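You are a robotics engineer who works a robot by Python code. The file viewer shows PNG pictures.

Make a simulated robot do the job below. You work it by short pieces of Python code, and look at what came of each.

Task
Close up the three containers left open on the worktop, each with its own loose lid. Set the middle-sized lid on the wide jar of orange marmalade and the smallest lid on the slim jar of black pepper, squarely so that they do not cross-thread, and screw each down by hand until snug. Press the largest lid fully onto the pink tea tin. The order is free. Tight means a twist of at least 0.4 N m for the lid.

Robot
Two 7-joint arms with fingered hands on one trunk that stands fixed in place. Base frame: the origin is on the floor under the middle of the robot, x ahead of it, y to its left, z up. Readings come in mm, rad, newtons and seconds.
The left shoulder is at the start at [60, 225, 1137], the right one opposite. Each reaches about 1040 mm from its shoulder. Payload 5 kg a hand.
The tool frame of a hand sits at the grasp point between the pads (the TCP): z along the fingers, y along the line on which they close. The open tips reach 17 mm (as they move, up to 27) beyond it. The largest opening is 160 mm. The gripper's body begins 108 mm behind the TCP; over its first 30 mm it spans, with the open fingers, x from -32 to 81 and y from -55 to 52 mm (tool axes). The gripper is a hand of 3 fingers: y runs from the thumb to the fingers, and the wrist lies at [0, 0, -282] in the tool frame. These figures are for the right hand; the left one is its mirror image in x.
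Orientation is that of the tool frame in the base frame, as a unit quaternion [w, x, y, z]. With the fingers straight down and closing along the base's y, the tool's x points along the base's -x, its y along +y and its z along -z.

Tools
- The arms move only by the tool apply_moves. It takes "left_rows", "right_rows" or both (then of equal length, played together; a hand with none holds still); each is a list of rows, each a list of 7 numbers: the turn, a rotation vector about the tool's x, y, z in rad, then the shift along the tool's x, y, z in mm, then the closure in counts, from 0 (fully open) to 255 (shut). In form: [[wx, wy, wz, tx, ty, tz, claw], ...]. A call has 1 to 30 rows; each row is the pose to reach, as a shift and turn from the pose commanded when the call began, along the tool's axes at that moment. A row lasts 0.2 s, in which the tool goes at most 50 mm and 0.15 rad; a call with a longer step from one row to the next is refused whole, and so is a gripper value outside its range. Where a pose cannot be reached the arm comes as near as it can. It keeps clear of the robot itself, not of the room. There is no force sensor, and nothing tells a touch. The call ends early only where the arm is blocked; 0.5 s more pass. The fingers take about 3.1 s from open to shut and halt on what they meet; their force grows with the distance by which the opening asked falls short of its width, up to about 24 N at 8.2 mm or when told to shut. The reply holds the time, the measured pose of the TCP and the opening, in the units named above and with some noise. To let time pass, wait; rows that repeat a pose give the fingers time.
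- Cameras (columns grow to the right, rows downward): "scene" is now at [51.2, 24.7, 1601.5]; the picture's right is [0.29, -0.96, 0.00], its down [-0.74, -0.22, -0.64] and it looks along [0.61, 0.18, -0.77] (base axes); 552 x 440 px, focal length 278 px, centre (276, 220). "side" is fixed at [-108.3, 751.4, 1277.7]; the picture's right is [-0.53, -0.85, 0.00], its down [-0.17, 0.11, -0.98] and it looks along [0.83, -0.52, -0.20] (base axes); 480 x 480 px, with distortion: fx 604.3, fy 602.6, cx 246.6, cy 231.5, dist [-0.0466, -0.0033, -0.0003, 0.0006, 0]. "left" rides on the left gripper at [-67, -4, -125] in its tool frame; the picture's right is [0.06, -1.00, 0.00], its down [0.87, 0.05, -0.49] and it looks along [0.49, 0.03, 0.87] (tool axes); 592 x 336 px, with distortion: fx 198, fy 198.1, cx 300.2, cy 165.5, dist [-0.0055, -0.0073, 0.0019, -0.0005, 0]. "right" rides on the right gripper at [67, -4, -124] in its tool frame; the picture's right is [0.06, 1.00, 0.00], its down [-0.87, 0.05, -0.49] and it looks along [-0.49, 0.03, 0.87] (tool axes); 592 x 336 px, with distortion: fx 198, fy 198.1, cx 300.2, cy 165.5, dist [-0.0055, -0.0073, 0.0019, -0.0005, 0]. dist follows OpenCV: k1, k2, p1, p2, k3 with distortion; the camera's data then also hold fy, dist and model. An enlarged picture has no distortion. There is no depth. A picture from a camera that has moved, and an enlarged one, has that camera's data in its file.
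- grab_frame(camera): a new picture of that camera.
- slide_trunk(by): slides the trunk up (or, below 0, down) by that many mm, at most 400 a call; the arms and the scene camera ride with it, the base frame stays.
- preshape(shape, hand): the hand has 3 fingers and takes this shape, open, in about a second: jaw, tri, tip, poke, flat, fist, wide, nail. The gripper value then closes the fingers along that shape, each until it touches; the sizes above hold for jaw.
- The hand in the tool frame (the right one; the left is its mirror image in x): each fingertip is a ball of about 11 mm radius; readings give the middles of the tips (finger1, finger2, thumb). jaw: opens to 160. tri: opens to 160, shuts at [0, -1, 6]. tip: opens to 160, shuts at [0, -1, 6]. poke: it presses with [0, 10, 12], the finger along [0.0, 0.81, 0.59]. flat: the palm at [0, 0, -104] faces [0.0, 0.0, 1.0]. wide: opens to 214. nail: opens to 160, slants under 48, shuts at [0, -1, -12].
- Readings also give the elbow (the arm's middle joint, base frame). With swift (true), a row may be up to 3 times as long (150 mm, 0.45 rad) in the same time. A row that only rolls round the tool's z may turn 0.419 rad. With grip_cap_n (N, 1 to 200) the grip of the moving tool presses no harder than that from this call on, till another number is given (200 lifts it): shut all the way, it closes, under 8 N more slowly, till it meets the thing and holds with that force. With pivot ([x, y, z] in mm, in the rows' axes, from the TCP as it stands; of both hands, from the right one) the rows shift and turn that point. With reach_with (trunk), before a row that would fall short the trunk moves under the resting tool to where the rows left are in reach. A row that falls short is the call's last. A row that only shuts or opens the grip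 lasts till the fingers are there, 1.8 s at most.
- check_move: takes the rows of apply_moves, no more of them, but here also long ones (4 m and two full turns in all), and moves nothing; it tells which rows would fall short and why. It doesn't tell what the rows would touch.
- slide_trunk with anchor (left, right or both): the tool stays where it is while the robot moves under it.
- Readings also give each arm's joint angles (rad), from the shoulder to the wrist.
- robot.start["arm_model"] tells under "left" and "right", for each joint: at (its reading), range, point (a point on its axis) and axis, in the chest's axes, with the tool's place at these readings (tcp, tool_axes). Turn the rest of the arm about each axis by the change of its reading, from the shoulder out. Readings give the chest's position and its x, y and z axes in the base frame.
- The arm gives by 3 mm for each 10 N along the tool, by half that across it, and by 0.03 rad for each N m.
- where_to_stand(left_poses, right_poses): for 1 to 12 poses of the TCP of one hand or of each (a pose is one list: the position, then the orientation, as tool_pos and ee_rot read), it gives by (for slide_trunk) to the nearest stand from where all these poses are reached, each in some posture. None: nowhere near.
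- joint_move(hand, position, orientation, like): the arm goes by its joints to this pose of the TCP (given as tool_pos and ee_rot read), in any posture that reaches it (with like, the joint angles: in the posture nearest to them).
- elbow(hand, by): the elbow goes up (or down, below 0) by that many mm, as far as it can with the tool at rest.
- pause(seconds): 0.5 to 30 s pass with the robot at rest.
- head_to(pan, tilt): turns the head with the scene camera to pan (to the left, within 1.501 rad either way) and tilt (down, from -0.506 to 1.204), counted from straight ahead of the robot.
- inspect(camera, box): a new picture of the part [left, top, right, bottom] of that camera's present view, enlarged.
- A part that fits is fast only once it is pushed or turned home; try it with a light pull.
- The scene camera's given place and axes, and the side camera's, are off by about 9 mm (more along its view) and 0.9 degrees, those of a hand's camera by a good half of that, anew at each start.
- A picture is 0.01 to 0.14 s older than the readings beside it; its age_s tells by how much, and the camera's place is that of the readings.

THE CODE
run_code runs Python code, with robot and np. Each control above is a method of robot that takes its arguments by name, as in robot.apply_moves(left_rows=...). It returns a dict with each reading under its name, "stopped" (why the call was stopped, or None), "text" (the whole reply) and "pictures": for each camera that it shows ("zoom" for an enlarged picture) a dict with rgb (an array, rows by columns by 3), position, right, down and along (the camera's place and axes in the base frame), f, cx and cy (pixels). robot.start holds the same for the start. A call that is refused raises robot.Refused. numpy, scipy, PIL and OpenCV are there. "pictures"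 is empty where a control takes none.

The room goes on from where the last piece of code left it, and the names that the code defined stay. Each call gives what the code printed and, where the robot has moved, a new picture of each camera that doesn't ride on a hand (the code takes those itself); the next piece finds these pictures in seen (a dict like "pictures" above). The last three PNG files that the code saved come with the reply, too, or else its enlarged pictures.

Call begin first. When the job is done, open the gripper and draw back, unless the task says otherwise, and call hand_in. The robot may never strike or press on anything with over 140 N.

Request:
begin()

```text
The code runs in /workdir/runs/start0.
time: 0.0
left_tool_pos: [322.8, 472.0, 1178.2]
left_ee_rot: [0.0, 0.0, 1.0, 0.0]
left_opening: 160.0
left_shape: jaw
left_fingertips: [[-14.6, 91.1, 5.8], [15.4, 91.0, 5.9], [-0.4, -92.1, 5.1]]
left_joint angles: [0.382, -0.258, -0.037, 1.967, -0.796, 1.55, 0.766]
left_elbow: [-2.0, 338.5, 1519.7]
right_tool_pos: [528.8, 49.3, 1214.7]
right_ee_rot: [0.0, 0.0, 1.0, 0.0]
right_opening: 160.0
right_shape: jaw
right_fingertips: [[14.7, 90.7, 7.0], [-15.2, 90.0, 6.3], [0.3, -91.8, 5.0]]
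right_joint angles: [-0.651, 0.59, 0.047, 1.285, -0.862, 1.812, -1.389]
right_elbow: [264.0, -182.6, 1484.7]
trunk travel left (down, up): [-525.0, 65.0]
chest position: [0.2, 0.8, 1136.8]
chest axes: [[1.0, 0.0002, 0.0], [-0.0002, 1.0, -0.0001], [0.0, 0.0001, 1.0]]
head pan, tilt: [0.293, 0.88]
at 0 s; pictures: scene, side
```

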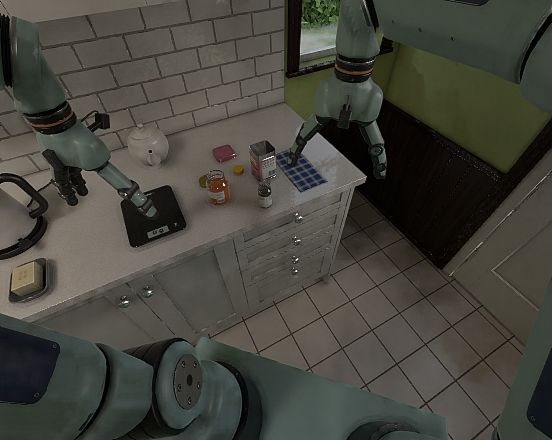

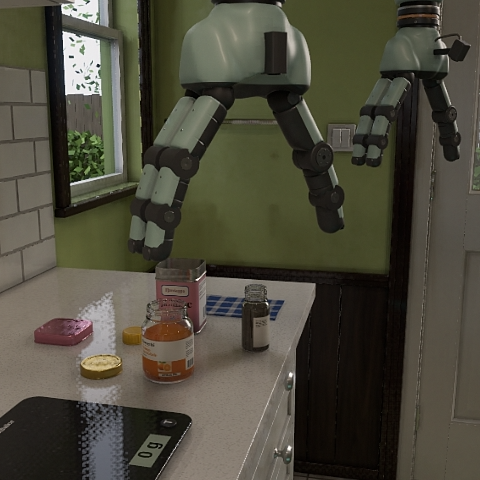

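```python
import json
from PIL import Image
print(robot.start.keys())
for k,v in robot.start['pictures'].items():
    print(k,{a:b for a,b in v.items() if a!='rgb'})
print(robot.start['arm_model'])
r=robot.inspect(camera='scene',box=[180,125,300,220])
Z1=r['pictures']['zoom']; print({a:b for a,b in Z1.items() if a!='rgb'},Z1['rgb'].shape)
r=robot.inspect(camera='side',box=[20,240,300,400])
Z2=r['pictures']['zoom']; print({a:b for a,b in Z2.items() if a!='rgb'},Z2['rgb'].shape)
```

```text
dict_keys(['stopped', 'text', 'time', 'left_tool_pos', 'left_ee_rot', 'left_opening', 'left_shape', 'left_fingertips', 'left_joint angles', 'left_elbow', 'right_tool_pos', 'right_ee_rot', 'right_opening', 'right_shape', 'right_fingertips', 'right_joint angles', 'right_elbow', 'trunk travel left (down, up)', 'chest position', 'chest axes', 'head pan, tilt', 'pictures', 'arm_model'])
scene {'position': array([  51.2,   24.7, 1601.5]), 'right': array([ 2.890e-01, -9.573e-01,  1.000e-04]), 'down': array([-0.7381, -0.2229, -0.6368]), 'along': array([ 0.6097,  0.184 , -0.771 ]), 'f': 277.9, 'cx': 276.0, 'cy': 220.0, 'age_s': 0.039}
right {'position': array([ 463.5,   43.9, 1339.4]), 'right': array([-0.0604,  0.9982,  0.0015]), 'down': array([0.8698, 0.052 , 0.4906]), 'along': array([ 0.4897,  0.0309, -0.8713]), 'f': 198.0, 'cx': 300.2, 'cy': 165.5, 'fy': 198.1, 'dist': array([-0.0055, -0.0073,  0.0019, -0.0005,  0.    ]), 'model': 'radial', 'age_s': 0.018}
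left {'position': array([ 390.5,  468.2, 1302.4]), 'right': array([-0.0613, -0.9981,  0.0013]), 'down': array([-0.8689,  0.054 ,  0.492 ]), 'along': array([-0.4911,  0.0291, -0.8706]), 'f': 198.0, 'cx': 300.2, 'cy': 165.5, 'fy': 198.1, 'dist': array([-0.0055, -0.0073,  0.0019, -0.0005,  0.    ]), 'model': 'radial', 'age_s': 0.018}
side {'position': array([-108.3,  751.4, 1277.7]), 'right': array([-0.5285, -0.8489,  0.    ]), 'down': array([-0.1707,  0.1063, -0.9796]), 'along': array([ 0.8316, -0.5177, -0.2011]), 'f': 604.3, 'cx': 246.6, 'cy': 231.5, 'fy': 602.6, 'dist': array([-0.0466, -0.0033, -0.0003,  0.0006,  0.    ]), 'model': 'radial', 'age_s': 0.036}
{'left': {'at': [0.38293, -0.25813, -0.03735, 1.96611, -0.79604, 1.54933, 0.76568], 'range': [[-2.25147, 2.25147], [-1.46608, 2.05949], [-2.56563, 2.56563], [0.03491, 2.56563], [-2.86234, 2.86234], [-2.86234, 2.86234], [-3.00197, 3.00197]], 'point': [[60.0, 166.1, -160.3], [59.9, 224.7, 0.1], [31.4, 253.8, 113.5], [-0.9, 339.7, 382.1], [106.2, 392.6, 387.4], [323.8, 472.1, 323.4], [323.8, 472.1, 253.4]], 'axis': [[0.0, 0.3428, 0.9394], [-0.3736, 0.8714, -0.318], [0.2369, -0.2418, -0.941], [-0.4069, 0.8548, -0.3221], [-0.9054, -0.3306, 0.2663], [-0.6244, 0.5999, 0.5002], [0.0, -0.0001, 1.0]], 'slides': [False, False, False, False, False, False, False], 'tcp': [323.8, 472.1, 41.6], 'tool_axes': [[-1.0, -0.0003, 0.0], [-0.0003, 1.0, 0.0001], [0.0, 0.0001, -1.0]]}, 'right': {'at': [-0.65171, 0.5894, 0.04747, 1.28526, -0.86149, 1.81235, -1.38858], 'range': [[-2.25147, 2.25147], [-1.46608, 2.05949], [-2.56563, 2.56563], [0.03491, 2.56563], [-2.86234, 2.86234], [-2.86234, 2.86234], [-3.00197, 3.00197]], 'point': [[60.0, -166.4, -160.4], [59.9, -225.0, 0.1], [113.2, -221.1, 108.1], [262.0, -185.0, 347.1], [354.2, -114.7, 376.3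], [529.6, 48.6, 359.6], [529.6, 48.7, 289.6]], 'axis': [[0.0, 0.343, -0.9393], [-0.6066, 0.7468, 0.2727], [0.4419, 0.0316, 0.8965], [-0.6373, 0.7144, 0.289], [0.7302, 0.6797, -0.0698], [-0.156, 0.8522, -0.4994], [0.0004, 0.001, -1.0]], 'slides': [False, False, False, False, False, False, False], 'tcp': [529.7, 48.9, 77.8], 'tool_axes': [[-1.0, 0.0009, -0.0004], [0.0009, 1.0, 0.001], [0.0004, 0.001, -1.0]]}}
{'position': array([  51.2,   24.7, 1601.5]), 'right': array([ 2.890e-01, -9.573e-01,  1.000e-04]), 'down': array([-0.7381, -0.2229, -0.6368]), 'along': array([ 0.6097,  0.184 , -0.771 ]), 'f': 1278.2, 'cx': 441.6, 'cy': 438.5, 'age_s': 0.039} (440, 552, 3)
{'position': array([-108.3,  751.4, 1277.7]), 'right': array([-0.5285, -0.8489,  0.    ]), 'down': array([-0.1707,  0.1063, -0.9796]), 'along': array([ 0.8316, -0.5177, -0.2011]), 'f': 1025.6, 'cx': 388.9, 'cy': 87.6, 'age_s': 0.036} (480, 480, 3)
at 0 s; pictures: 002_zoom.png, 003_zoom.png
```

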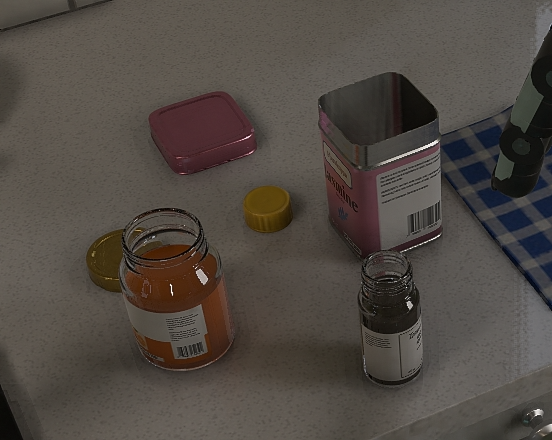

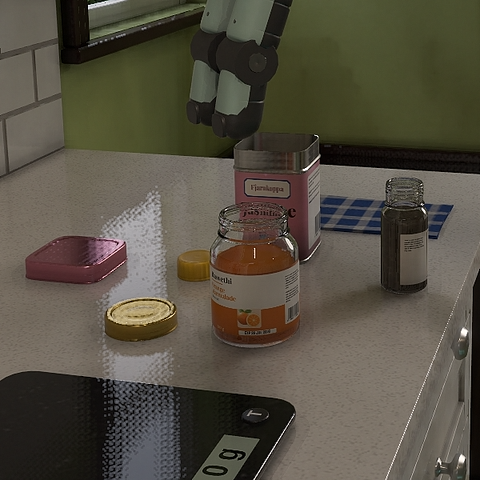

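```python
import cv2
from scipy.spatial.transform import Rotation as Rot
np.set_printoptions(precision=3,suppress=True,linewidth=150)
def Kd(c):
    K=np.array([[c['f'],0,c['cx']],[0,c.get('fy',c['f']),c['cy']],[0,0,1.]])
    d=np.array(c.get('dist',np.zeros(5)),float)
    return K,d
def CR(c): return np.array([c['right'],c['down'],c['along']],float)
def ray(c,uv):
    K,d=Kd(c)
    p=cv2.undistortPoints(np.array([[uv]],float),K,d)[0,0]
    v=CR(c).T@np.array([p[0],p[1],1.]); return np.array(c['position'],float),v/np.linalg.norm(v)
def proj(c,P):
    K,d=Kd(c); P=np.atleast_2d(np.array(P,float))
    Q=(P-np.array(c['position']))@CR(c).T
    return cv2.projectPoints(Q,np.zeros(3),np.zeros(3),K,d)[0][:,0]
def onz(c,uv,z):
    o,v=ray(c,uv); return o+v*(z-o[2])/v[2]
def tri(*obs):
    A=np.zeros((3,3));b=np.zeros(3);rs=[ray(c,uv) for c,uv in obs]
    for o,v in rs:
        M=np.eye(3)-np.outer(v,v);A+=M;b+=M@o
    p=np.linalg.solve(A,b)
    return p,[round(float(np.linalg.norm(np.cross(p-o,v))),1) for o,v in rs]
def save(c,name,s=1):
    im=Image.fromarray(np.asarray(c['rgb']).astype(np.uint8))
    if s!=1: im=im.resize((int(im.width*s),int(im.height*s)),Image.LANCZOS)
    im.save(name)
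for n,a,b in [('jar top',(163,233),(253,214)),('pep top',(386,264),(404,184)),('yel top',(267,200),(196,256)),('gold top',(117,254),(140,310)),('pink top',(203,122),(77,249)),('tin top',(379,108),(277,143))]:
    print(n,tri((Z1,a),(Z2,b)))
R0=robot.grab_frame(camera='right')['pictures']['right'];L0=robot.grab_frame(camera='left')['pictures']['left']
save(R0,'r.png',2);save(L0,'l.png',2)
```

```text
jar top (array([652.363, 411.988, 998.705]), [1.1, 1.1])
pep top (array([668.696, 251.212, 995.924]), [0.3, 0.3])
yel top (array([805.931, 405.101, 909.013]), [2.4, 2.4])
gold top (array([708.656, 494.638, 909.596]), [2.1, 2.1])
pink top (array([888.947, 499.271, 908.473]), [2.4, 2.4])
tin top (array([ 821.707,  307.652, 1008.429]), [0.9, 0.9])
at 0 s; pictures: r.png, l.png
```

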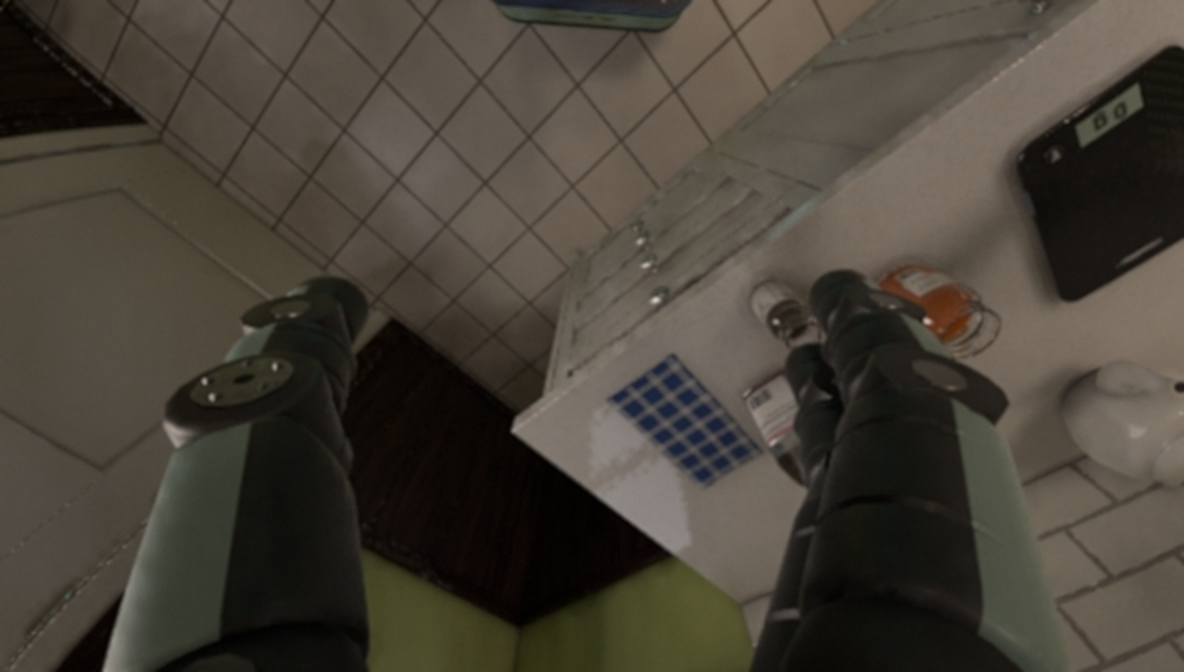

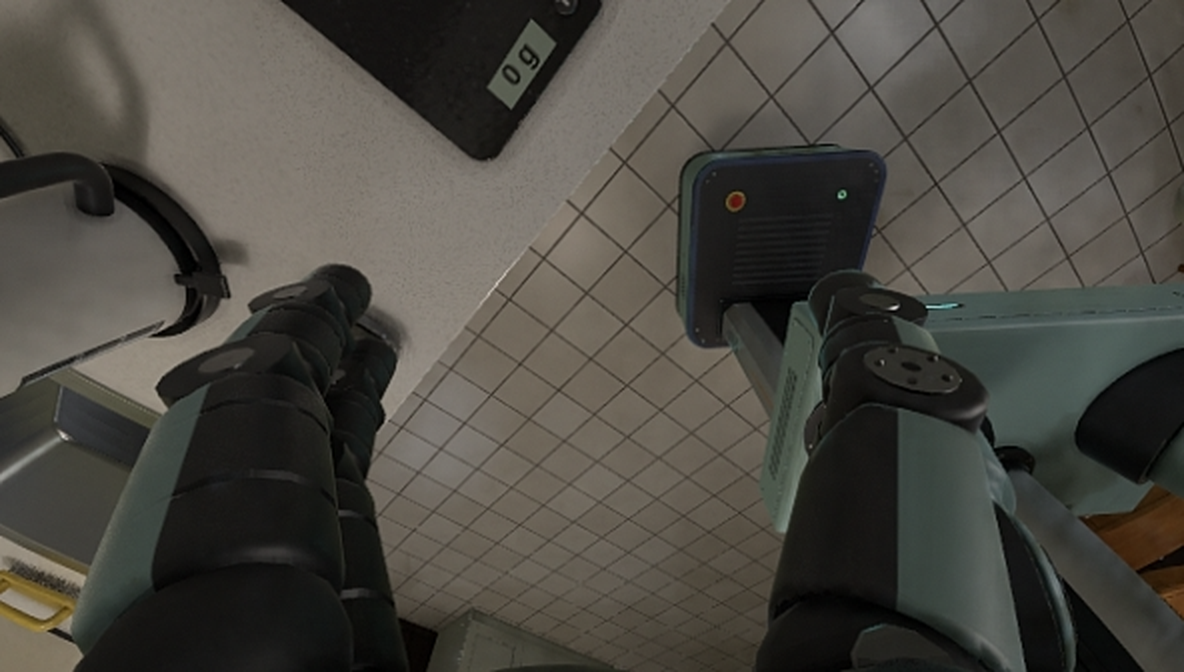

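```python
S0=robot.start['pictures']['scene']; D0=robot.start['pictures']['side']
for n,uv in [('edge corner',(366,177)),('edge mid',(240,231)),('edge left',(30,317)),('wall corner',(285,103)),('wall left',(60,166)),('scale',(186,227)),('scale',(169,186)),('scale',(121,200)),('scale',(131,247)),('teapot',(149,158))]:
    print(n,onz(S0,uv,893))
r=robot.head_to(pan=0.7,tilt=0.35)
print(r['text'])
```

```text
edge corner [912.549 -71.749 893.   ]
edge mid [534.419 290.927 893.   ]
edge left [119.844 704.848 893.   ]
wall corner [1361.158  372.461  893.   ]
wall left [ 629.629 1087.86   893.   ]
scale [499.047 464.356 893.   ]
scale [652.986 617.42  893.   ]
scale [541.259 741.752 893.   ]
scale [380.557 587.67  893.   ]
teapot [774.709 780.781 893.   ]
time: 1.4
left_tool_pos: [322.9, 471.9, 1178.2]
left_ee_rot: [0.0, 0.0, 1.0, 0.0]
left_opening: 160.0
left_shape: jaw
left_fingertips: [[-14.6, 91.1, 5.8], [15.4, 91.0, 5.9], [-0.4, -92.1, 5.1]]
left_joint angles: [0.382, -0.258, -0.037, 1.965, -0.796, 1.55, 0.766]
left_elbow: [-2.0, 338.5, 1519.7]
right_tool_pos: [528.8, 49.2, 1214.7]
right_ee_rot: [0.0, 0.001, 1.0, 0.0]
right_opening: 160.0
right_shape: jaw
right_fingertips: [[14.7, 90.7, 7.0], [-15.2, 90.0, 6.3], [0.3, -91.8, 5.0]]
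right_joint angles: [-0.651, 0.59, 0.047, 1.285, -0.862, 1.812, -1.389]
right_elbow: [264.0, -182.6, 1484.7]
trunk travel left (down, up): [-525.0, 65.0]
chest position: [0.2, 0.8, 1136.8]
chest axes: [[1.0, 0.0, -0.0001], [0.0, 1.0, -0.0001], [0.0001, 0.0001, 1.0]]
head pan, tilt: [0.7, 0.351]
at 1 s; pictures: scene, side
```

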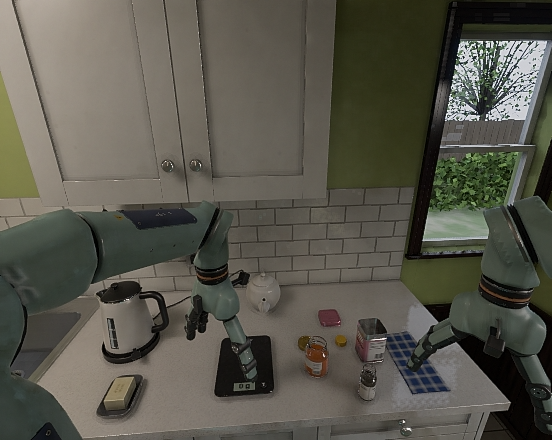

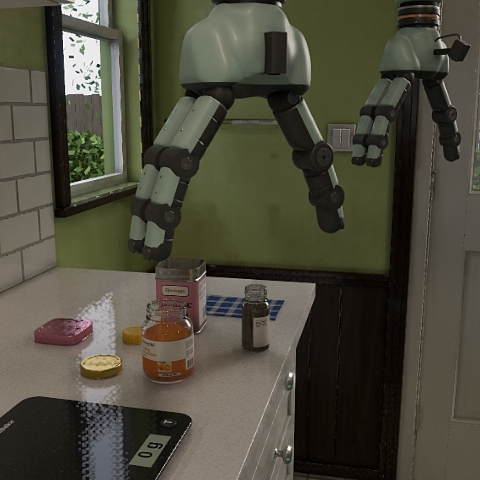

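```python
S1=seen['scene']
nrm=np.array([0.70,0.714,0])
for uv in [(327,197),(187,200),(45,207)]:
    o,v=ray(S1,uv)
    for d in (850,888,920):
        print(uv,d,o+v*(d-o@nrm)/(v@nrm))
for uv in [(40,21),(150,5)]:
    o,v=ray(S0,uv)
    for d in (850,888,920):
        print(uv,d,o+v*(d-o@nrm)/(v@nrm))
AM=robot.start['arm_model']
def q2R(q): return Rot.from_quat([q[1],q[2],q[3],q[0]]).as_matrix()
def R2q(R):
    q=Rot.from_matrix(R).as_quat(); return [float(q[3]),float(q[0]),float(q[1]),float(q[2])]
def fk(hand,q,chest=(0,0,1136.8)):
    m=AM[hand]; R=np.eye(3); t=np.zeros(3); pts=[]
    for i in range(7):
        a=np.array(m['axis'][i]);a/=np.linalg.norm(a);p=np.array(m['point'][i])
        pts.append(R@p+t+chest)
        Ri=Rot.from_rotvec(a*(q[i]-m['at'][i])).as_matrix()
        t=t+R@(p-Ri@p);R=R@Ri
    return R@np.array(m['tcp'])+t+chest, R@np.array(m['tool_axes']).T, np.array(pts)
print(fk('left',robot.start['left_joint angles']))
for e in (1.0,0.6,0.4,0.3,0.2,0.1,0.035):
    q=list(AM['left']['at']);q[3]=e;pts=fk('left',q)[2];print(e,np.linalg.norm(pts[5]-pts[1]))
def Rdown(yaw,tilt=0,head=0):
    # fingers down; yaw: turn about world z from the start orientation; tilt: tips lean toward heading 'head' (deg)
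    R=Rot.from_euler('z',yaw,degrees=True).as_matrix()@np.diag([-1,1,-1.])
    h=np.radians(head); ax=np.array([np.sin(h),-np.cos(h),0])
    return Rot.from_rotvec(ax*np.radians(tilt)).as_matrix()@R
print(Rdown(0,20,0))
for n,p,t in [('gold',[709,495,905],0),('jar',[652,412,1005],0),('pep',[669,251,1005],0),('yel',[806,405,905],0),('yel',[806,405,905],5),('yel',[806,405,905],10),('tin',[822,308,1010],0),('tin',[822,308,1010],10),('tin',[822,308,1010],15),('pink',[889,499,905],20),('pink',[889,499,905],25),('pink',[889,499,905],30),('pink',[889,499,905],35)]:
    r=robot.where_to_stand(left_poses=[p+R2q(Rdown(15,t,15))]); print(n,t,r['text'])
```

```text
(327, 197) 850 [ 746.144  458.962 1437.119]
(327, 197) 888 [ 780.646  478.358 1426.411]
(327, 197) 920 [ 809.701  494.691 1417.395]
(187, 200) 850 [ 461.622  737.906 1438.926]
(187, 200) 888 [ 482.013  771.136 1428.309]
(187, 200) 920 [ 499.184  799.12  1419.368]
(45, 207) 850 [ 195.908  998.41  1429.651]
(45, 207) 888 [ 203.119 1044.561 1418.574]
(45, 207) 920 [ 209.193 1083.425 1409.245]
(40, 21) 850 [ 541.388  659.704 1428.509]
(40, 21) 888 [ 564.773  689.998 1420.256]
(40, 21) 920 [ 584.467  715.509 1413.306]
(150, 5) 850 [ 694.761  509.338 1430.83 ]
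(150, 5) 888 [ 725.463  532.459 1422.687]
(150, 5) 920 [ 751.318  551.929 1415.831]
(array([ 323.765,  471.426, 1178.19 ]), array([[-1.   ,  0.001, -0.001],
       [ 0.001,  1.   , -0.001],
       [ 0.001, -0.001, -1.   ]]), array([[  60.   ,  166.1  ,  976.5  ],
       [  59.9  ,  224.7  , 1136.9  ],
       [  31.403,  253.832, 1250.293],
       [  -0.868,  339.763, 1518.886],
       [ 106.316,  392.5  , 1524.119],
       [ 324.007,  471.646, 1459.99 ],
       [ 323.947,  471.591, 1389.99 ]]))
1.0 700.3484031872147
0.6 744.4859713758939
0.4 755.5386279272625
0.3 758.2496370211267
0.2 759.0730349860083
0.1 758.0067389506995
0.035 756.3013777892453
[[-0.94   0.     0.342]
 [ 0.     1.     0.   ]
 [-0.342  0.    -0.94 ]]
gold 0 by: 0.0
jar 0 by: 0.0
pep 0 by: 0.0
yel 0 by: None
yel 5 by: None
yel 10 by: 0.0
tin 0 by: None
tin 10 by: None
tin 15 by: 0.0
pink 20 by: None
pink 25 by: None
pink 30 by: None
pink 35 by: 0.0
at 1 s; pictures: scene, side
```

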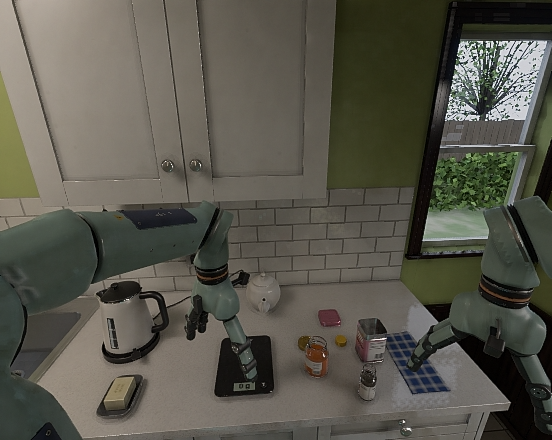

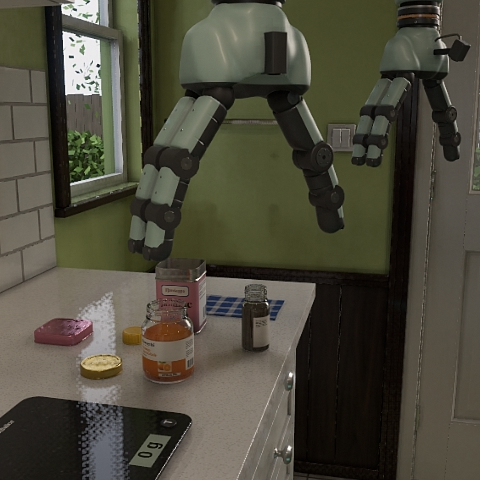

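```python
ST={'r':r}
CL={'left':0,'right':0}
def upd(r):
    if 'left_tool_pos' in r: ST['r']=r
    return r
upd(robot.pause(seconds=0.5))
def pose(h):
    r=ST['r']; return np.array(r[h+'_tool_pos'],float),q2R(r[h+'_ee_rot'])
def show(h=None):
    r=ST['r']
    for k in ([h] if h else ['left','right']):
        p,R=pose(k)
        print(k,'t',r['time'],'p',p,'z',R[:,2],'y',R[:,1],'open',r[k+'_opening'],'q',np.array(r[k+'_joint angles']),'elb',np.array(r[k+'_elbow']),'stop',r['stopped'])
def mkrows(h,P,R,claw=None,v=35,w=0.12,base=None,nmin=1):
    p0,R0=base if base is not None else pose(h)
    P=p0 if P is None else np.array(P,float); R=R0 if R is None else R
    t=R0.T@(P-p0); rv=Rot.from_matrix(R0.T@R).as_rotvec()
    n=int(max(nmin,np.ceil(np.linalg.norm(t)/v),np.ceil(np.linalg.norm(rv)/w)))
    c=CL[h] if claw is None else claw
    return [list(map(float,np.r_[rv*k/n,t*k/n]))+[float(c)] for k in range(1,n+1)]
def go(h,P=None,R=None,claw=None,v=35,w=0.12,check=True,quiet=False,**kw):
    p0,R0=pose(h); P=p0 if P is None else np.array(P,float); R=R0 if R is None else R
    while True:
        rows=mkrows(h,P,R,claw,v,w); last=len(rows)<=30; rows=rows[:30]
        r=upd(robot.apply_moves(**{h+'_rows':rows},**kw))
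        if claw is not None: CL[h]=claw
        if r['stopped']: print('STOPPED',r['stopped']); break
        if last: break
    p,Rm=pose(h)
    if not quiet: print(h,'at',p,'err',p-P,'ang',np.degrees(Rot.from_matrix(R.T@Rm).as_rotvec()),'open',r[h+'_opening'])
    return r
def rel(h,d=(0,0,0),rv=(0,0,0),claw=None,n=None,v=10,w=0.1,hold=0,**kw):
    # world-frame shift and turn from the commanded pose
    p0,R0=pose(h); t=R0.T@np.array(d,float); a=R0.T@np.array(rv,float)
    if n is None: n=int(max(1,np.ceil(np.linalg.norm(t)/v),np.ceil(np.linalg.norm(a)/w)))
    if claw is not None: CL[h]=claw
    rows=[list(map(float,np.r_[a*k/n,t*k/n]))+[float(CL[h])] for k in range(1,n+1)]
    rows+= [rows[-1]]*hold
    r=upd(robot.apply_moves(**{h+'_rows':rows},**kw))
    if r['stopped']: print('STOPPED',r['stopped'])
    return r
def chk(h,P,R):
    r=robot.check_move(**{h+'_rows':mkrows(h,P,R,v=60,w=0.25)}); print(r['text']); return r
def grab(cam):
    r=robot.grab_frame(camera=cam); upd(r); return r['pictures'][cam]
def zoom(cam,box):
    r=robot.inspect(camera=cam,box=[int(round(b)) for b in box]); upd(r); return r['pictures']['zoom']
print(ST['r']['left_tool_pos'],ST['r']['left_ee_rot'])
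chk('left',[640,400,1130],Rdown(0,30,0))
```

```text
[322.9, 471.9, 1178.2] [0.0, 0.0, 1.0, 0.0]
every row is in reach
left fingertips at the last pose, as now bent (base frame): [[657.0, 491.0, 1133.0], [631.0, 491.0, 1118.0], [643.0, 308.0, 1126.0]]
at 2 s; pictures: scene, side
```

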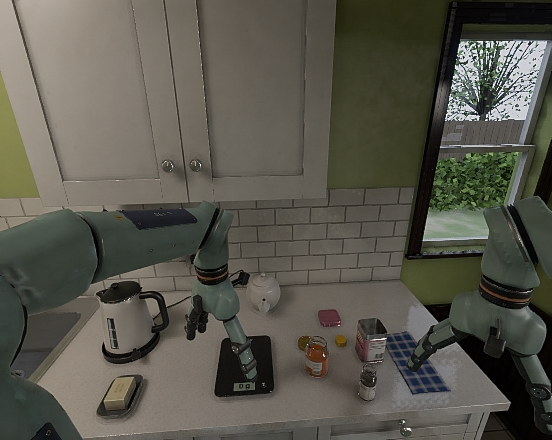

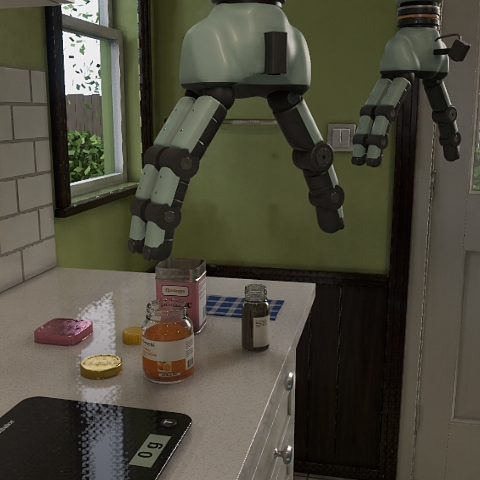

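```python
upd(robot.head_to(pan=0.45,tilt=0.72))
go('right',[500,-120,1190])
go('left',[660,410,1080],Rdown(0,30,0))
show()
LV={}
LV['a']=grab('left'); save(LV['a'],'l.png',2); print({a:b for a,b in LV['a'].items() if a!='rgb'})
```

```text
right at [ 499.4 -118.7 1189.7] err [-0.6  1.3 -0.3] ang [-0.115  0.    -0.115] open 160.1
left at [ 660.1  408.2 1079.6] err [ 0.1 -1.8 -0.4] ang [-0.03   0.344 -0.111] open 160.0
left t 7.4 p [ 660.1  408.2 1079.6] z [ 0.495  0.001 -0.869] y [-0.002  1.    -0.001] open 160.0 q [ 0.244  0.272  0.017  1.803 -0.536  0.585  1.388] elb [ 200.8  384.1 1480.6] stop None
right t 7.4 p [ 499.4 -118.9 1189.8] z [ 0.  0. -1.] y [0. 1. 0.] open 160.1 q [-0.449  0.279  0.003  1.679 -0.805  1.616 -1.503] elb [ 191.6 -291.2 1512.3] stop None
{'position': array([ 656.8,  406.7, 1220.8]), 'right': array([-0.052, -0.998, -0.029]), 'down': array([-0.999,  0.052, -0.003]), 'along': array([ 0.005,  0.029, -1.   ]), 'f': 198.0, 'cx': 300.2, 'cy': 165.5, 'fy': 198.1, 'dist': array([-0.005, -0.007,  0.002, -0.001,  0.   ]), 'model': 'radial', 'age_s': 0.027}
at 7 s; pictures: scene, side, l.png
```

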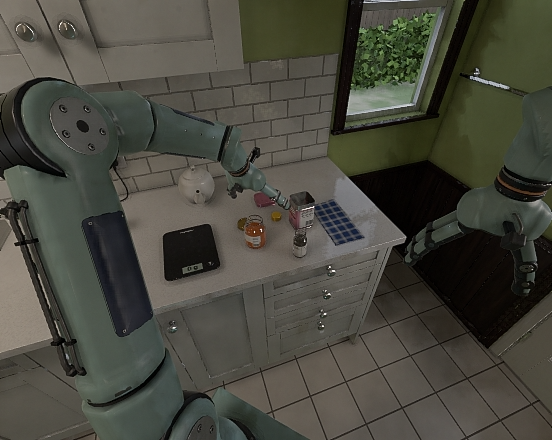

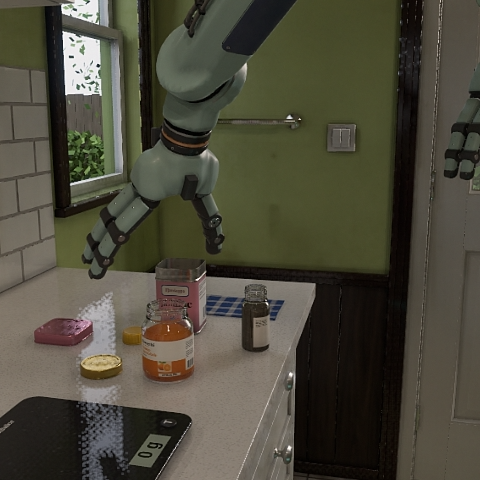

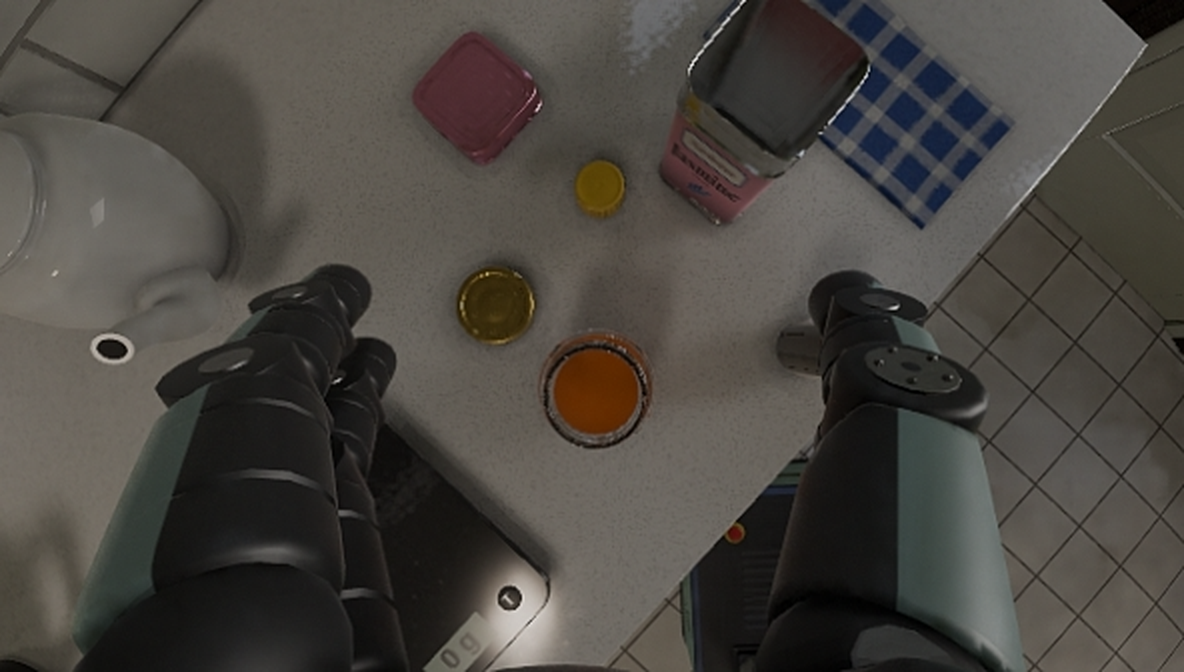

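```python
import time
t=time.time(); z=zoom('left',[200,110,348,194+0]); print(time.time()-t, z['rgb'].shape,{a:b for a,b in z.items() if a!='rgb'})
t=time.time(); z=zoom('left',[180,0,476,168]); print(time.time()-t, z['rgb'].shape,{a:b for a,b in z.items() if a!='rgb'})
c=LV['a']
for n,uv,zz in [('jar',(596,396),995),('gold',(496,305),905),('yel',(600,184),908),('pink',(474,95),908)]:
    print(n,onz(c,np.array(uv)/2,zz))
print(ST['r']['time'])
```

```text
1.9612236022949219 (335, 592, 3) {'position': array([ 656.8,  406.7, 1220.8]), 'right': array([-0.052, -0.998, -0.029]), 'down': array([-0.999,  0.052, -0.003]), 'along': array([ 0.005,  0.029, -1.   ]), 'f': 787.2, 'cx': 400.5, 'cy': 221.6, 'age_s': 0.027}
2.0500833988189697 (335, 592, 3) {'position': array([ 656.8,  406.7, 1220.8]), 'right': array([-0.052, -0.998, -0.029]), 'down': array([-0.999,  0.052, -0.003]), 'along': array([ 0.005,  0.029, -1.   ]), 'f': 381.1, 'cx': 238.7, 'cy': 329.8, 'age_s': 0.027}
jar [621.022 417.622 995.   ]
gold [683.609 498.562 905.   ]
yel [774.722 409.877 908.   ]
pink [853.273 507.205 908.   ]
7.4
at 7 s; pictures: 030_zoom.png, 031_zoom.png
```

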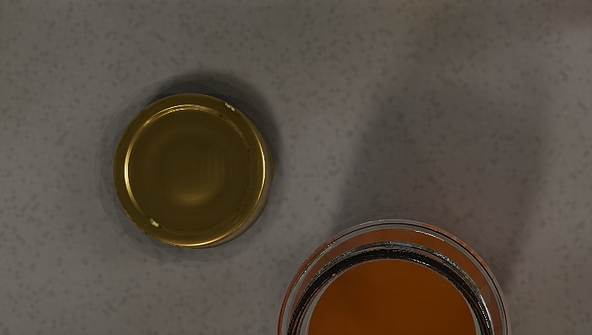

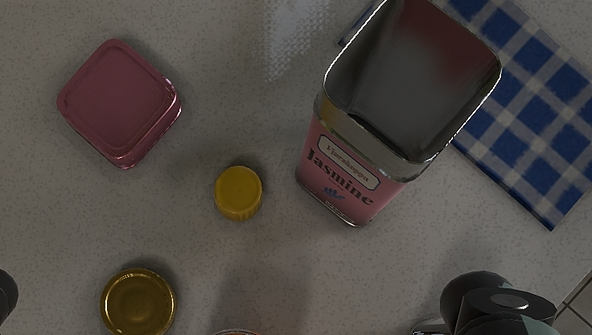

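```python
def hires(cam,box,s=3):
    W,H={'left':(592,336),'right':(592,336),'scene':(552,440),'side':(480,480)}[cam]
    tw,th=W/s,H/s
    nx=int(np.ceil((box[2]-box[0])/(tw-6)-1e-6)); ny=int(np.ceil((box[3]-box[1])/(th-6)-1e-6))
    tiles=[]
    for j in range(ny):
        for i in range(nx):
            x0=box[0]+((box[2]-box[0]-tw)*i/(nx-1) if nx>1 else (box[2]-box[0]-tw)/2)
            y0=box[1]+((box[3]-box[1]-th)*j/(ny-1) if ny>1 else (box[3]-box[1]-th)/2)
            x0=min(max(x0,0),W-tw);y0=min(max(y0,0),H-th)
            tiles.append(zoom(cam,[x0,y0,x0+tw,y0+th]))
    f=float(np.mean([t['f'] for t in tiles]))
    xs=[(x-t['cx'])/t['f']*f for t in tiles for x in (0,t['rgb'].shape[1]-1)]
    ys=[(y-t['cy'])/t['f']*f for t in tiles for y in (0,t['rgb'].shape[0]-1)]
    cx,cy=-min(xs),-min(ys); w,h=int(max(xs)+cx)+1,int(max(ys)+cy)+1
    out=np.zeros((h,w,3),np.uint8)
    for t in tiles:
        k=f/t['f']; M=np.array([[k,0,cx-k*t['cx']],[0,k,cy-k*t['cy']]])
        im=cv2.warpAffine(np.asarray(t['rgb']).astype(np.uint8),M,(w,h),flags=cv2.INTER_CUBIC,borderMode=cv2.BORDER_REPLICATE)
        m=cv2.warpAffine(np.ones(t['rgb'].shape[:2],np.uint8),M,(w,h),flags=cv2.INTER_NEAREST)>0
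        out[m]=im[m]
    c={k:np.mean([t[k] for t in tiles],0) for k in ('position','right','down','along')}
    c.update(rgb=out,f=f,cx=cx,cy=cy,cam=cam,state={k:v for k,v in ST['r'].items() if k not in('pictures','text')})
    return c
HV={}
HV['a']=hires('left',[170,0,550,310]); save(HV['a'],'a.png')
go('left',[740,400,1085],Rdown(0,30,0)); HV['b']=hires('left',[170,0,550,310]); save(HV['b'],'b.png')
go('left',[620,300,1075],Rdown(-30,25,-30)); HV['c']=hires('left',[120,0,500,310]); save(HV['c'],'c.png')
show('left')
```

```text
left at [ 740.8  400.6 1085.2] err [0.8 0.6 0.2] ang [-0.281 -0.018 -0.162] open 160.0
left at [ 618.9  302.  1074.9] err [-1.1  2.  -0.1] ang [ 0.085 -0.481  0.419] open 160.0
left t 9.9 p [ 618.9  302.  1074.9] z [ 0.372 -0.216 -0.903] y [0.506 0.862 0.002] open 160.0 q [ 0.34   0.255  0.237  1.873 -0.393  0.738  0.798] elb [ 192.9  393.  1479.4] stop None
at 10 s; pictures: scene, side, a.png, b.png, c.png
```

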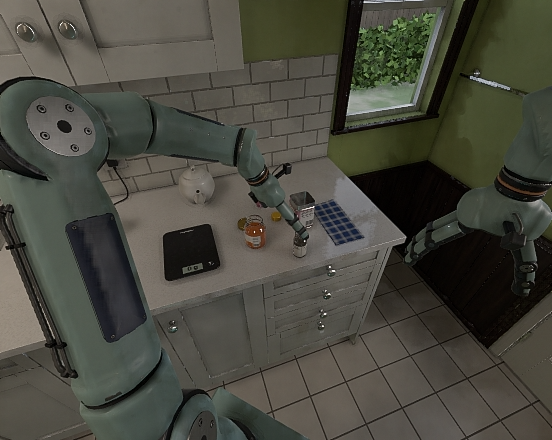

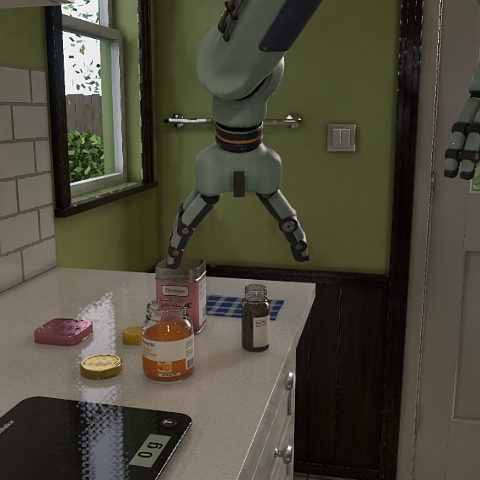

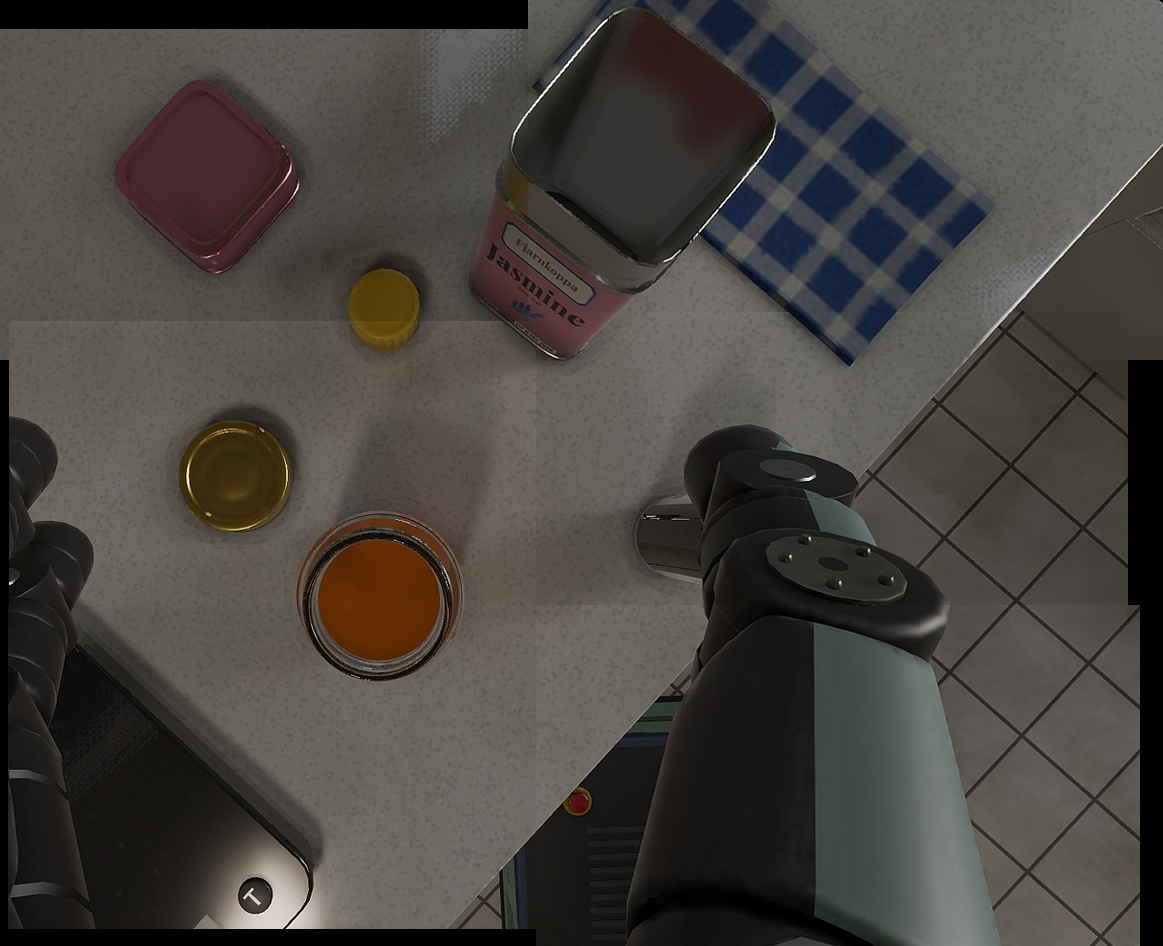

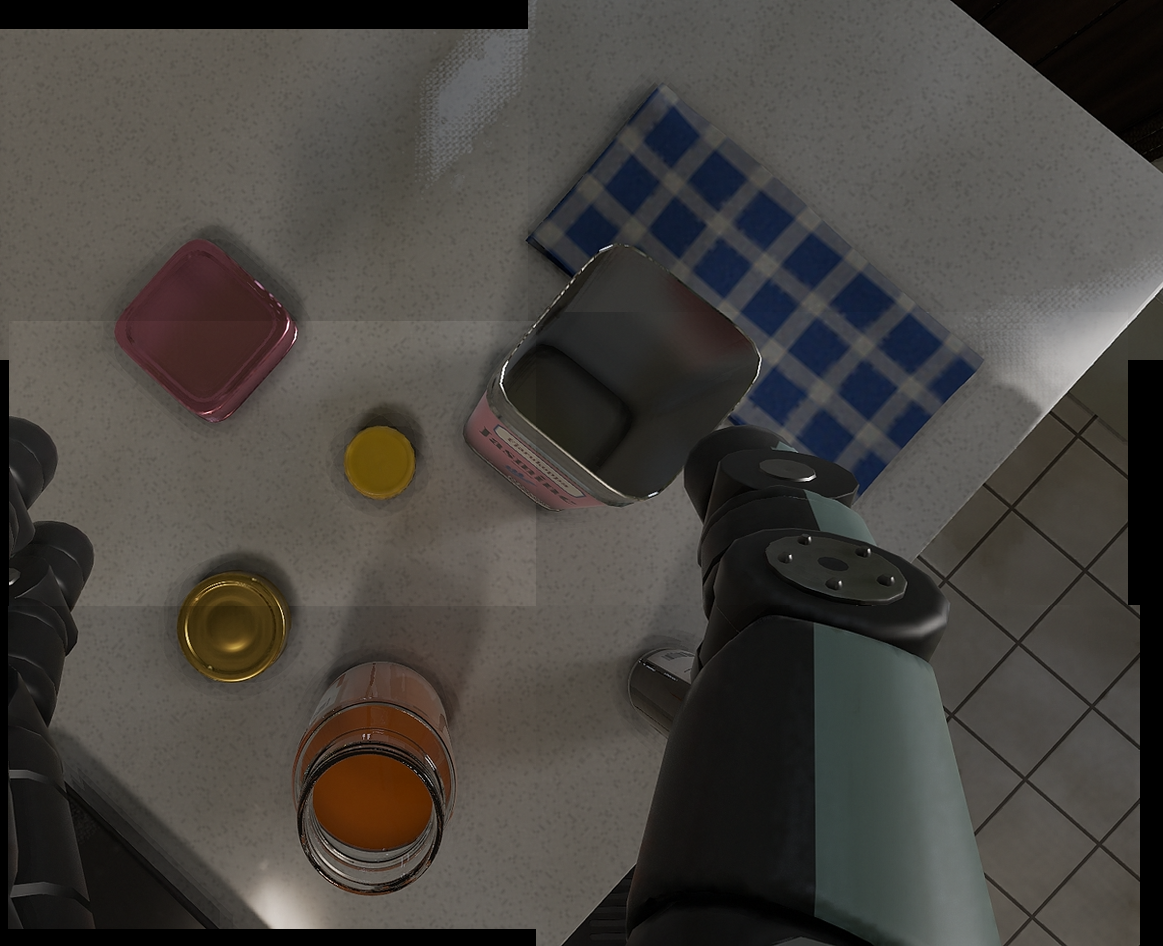

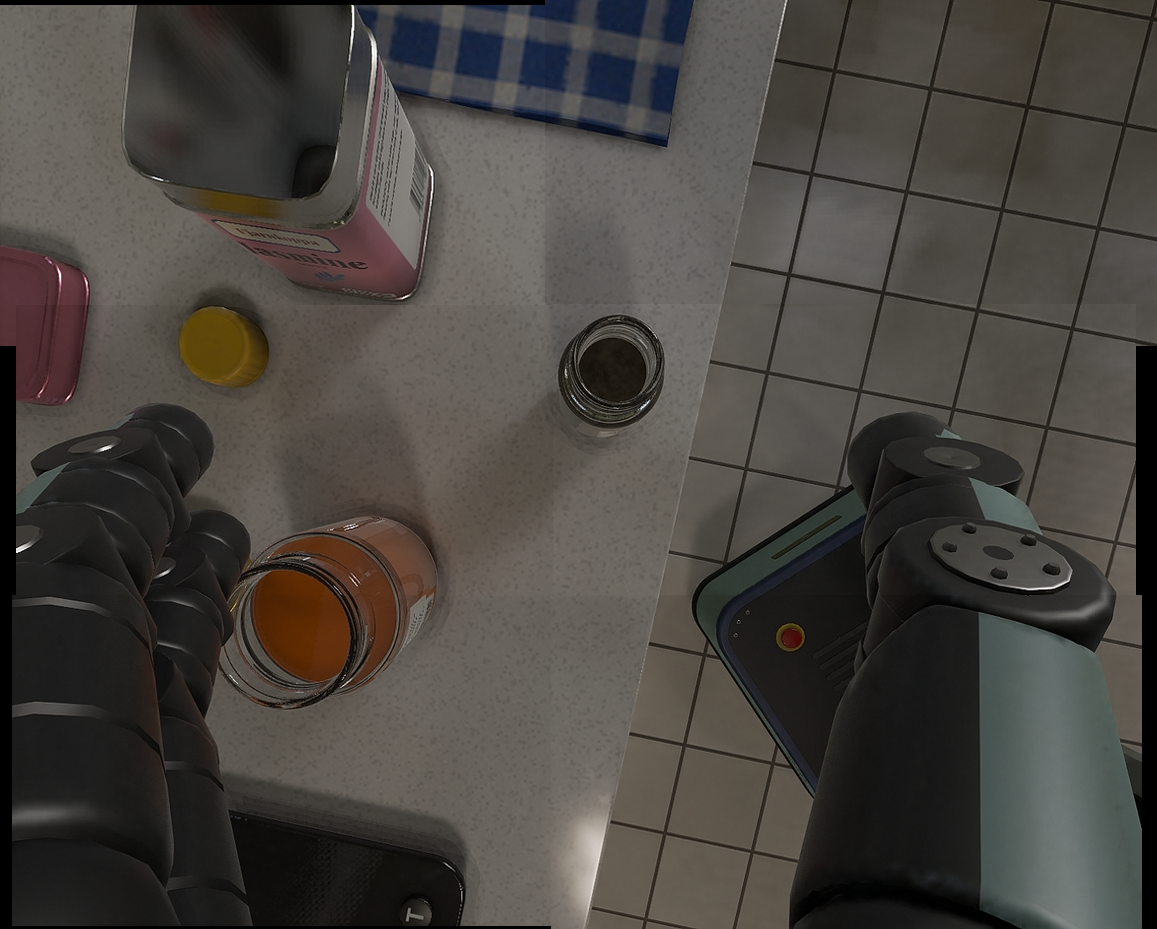

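```python
go('left',[640,330,1075],Rdown(-90,5,0)); show('left'); HV['d']=hires('left',[110,0,490,310]); save(HV['d'],'a.png')
go('left',[620,360,1075],Rdown(-170,5,0)); show('left'); HV['e']=hires('left',[110,0,490,310]); save(HV['e'],'b.png')
go('left',[640,350,1075],Rdown(-50,10,0))
go('left',[660,380,1075],Rdown(70,15,0)); show('left'); HV['f']=hires('left',[110,0,490,310]); save(HV['f'],'c.png')
```

```text
left at [ 640.6  330.3 1076.5] err [0.6 0.3 1.5] ang [ 0.056 -0.084  0.077] open 160.0
left t 12.2 p [ 640.6  330.3 1076.5] z [ 0.086 -0.001 -0.996] y [ 0.996 -0.001  0.086] open 160.0 q [ 0.248  0.48   0.298  1.496 -0.922  1.36  -0.175] elb [ 277.1  381.8 1439.9] stop None
left at [ 619.6  359.8 1074.2] err [-0.4 -0.2 -0.8] ang [-0.004 -0.281  0.118] open 160.0
left t 15.1 p [ 619.6  359.8 1074.2] z [ 0.082 -0.001 -0.997] y [ 0.171 -0.985  0.015] open 160.0 q [ 0.44   0.452  0.48   1.55  -0.995  1.375 -1.573] elb [ 254.1  411.3 1438. ] stop None
left at [ 640.8  348.2 1075.6] err [ 0.8 -1.8  0.6] ang [-0.247  0.127 -0.347] open 160.0
left at [ 659.4  382.  1073.2] err [-0.6  2.  -1.8] ang [-0.128  0.174 -0.151] open 160.0
left t 23.0 p [ 659.4  382.  1073.2] z [ 0.256 -0.002 -0.967] y [-0.909  0.34  -0.241] open 160.0 q [ 0.056  0.401 -0.117  1.58  -0.593  1.014  2.494] elb [ 250.7  359.1 1464.8] stop None
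at 23 s; pictures: scene, side, a.png, b.png, c.png
```

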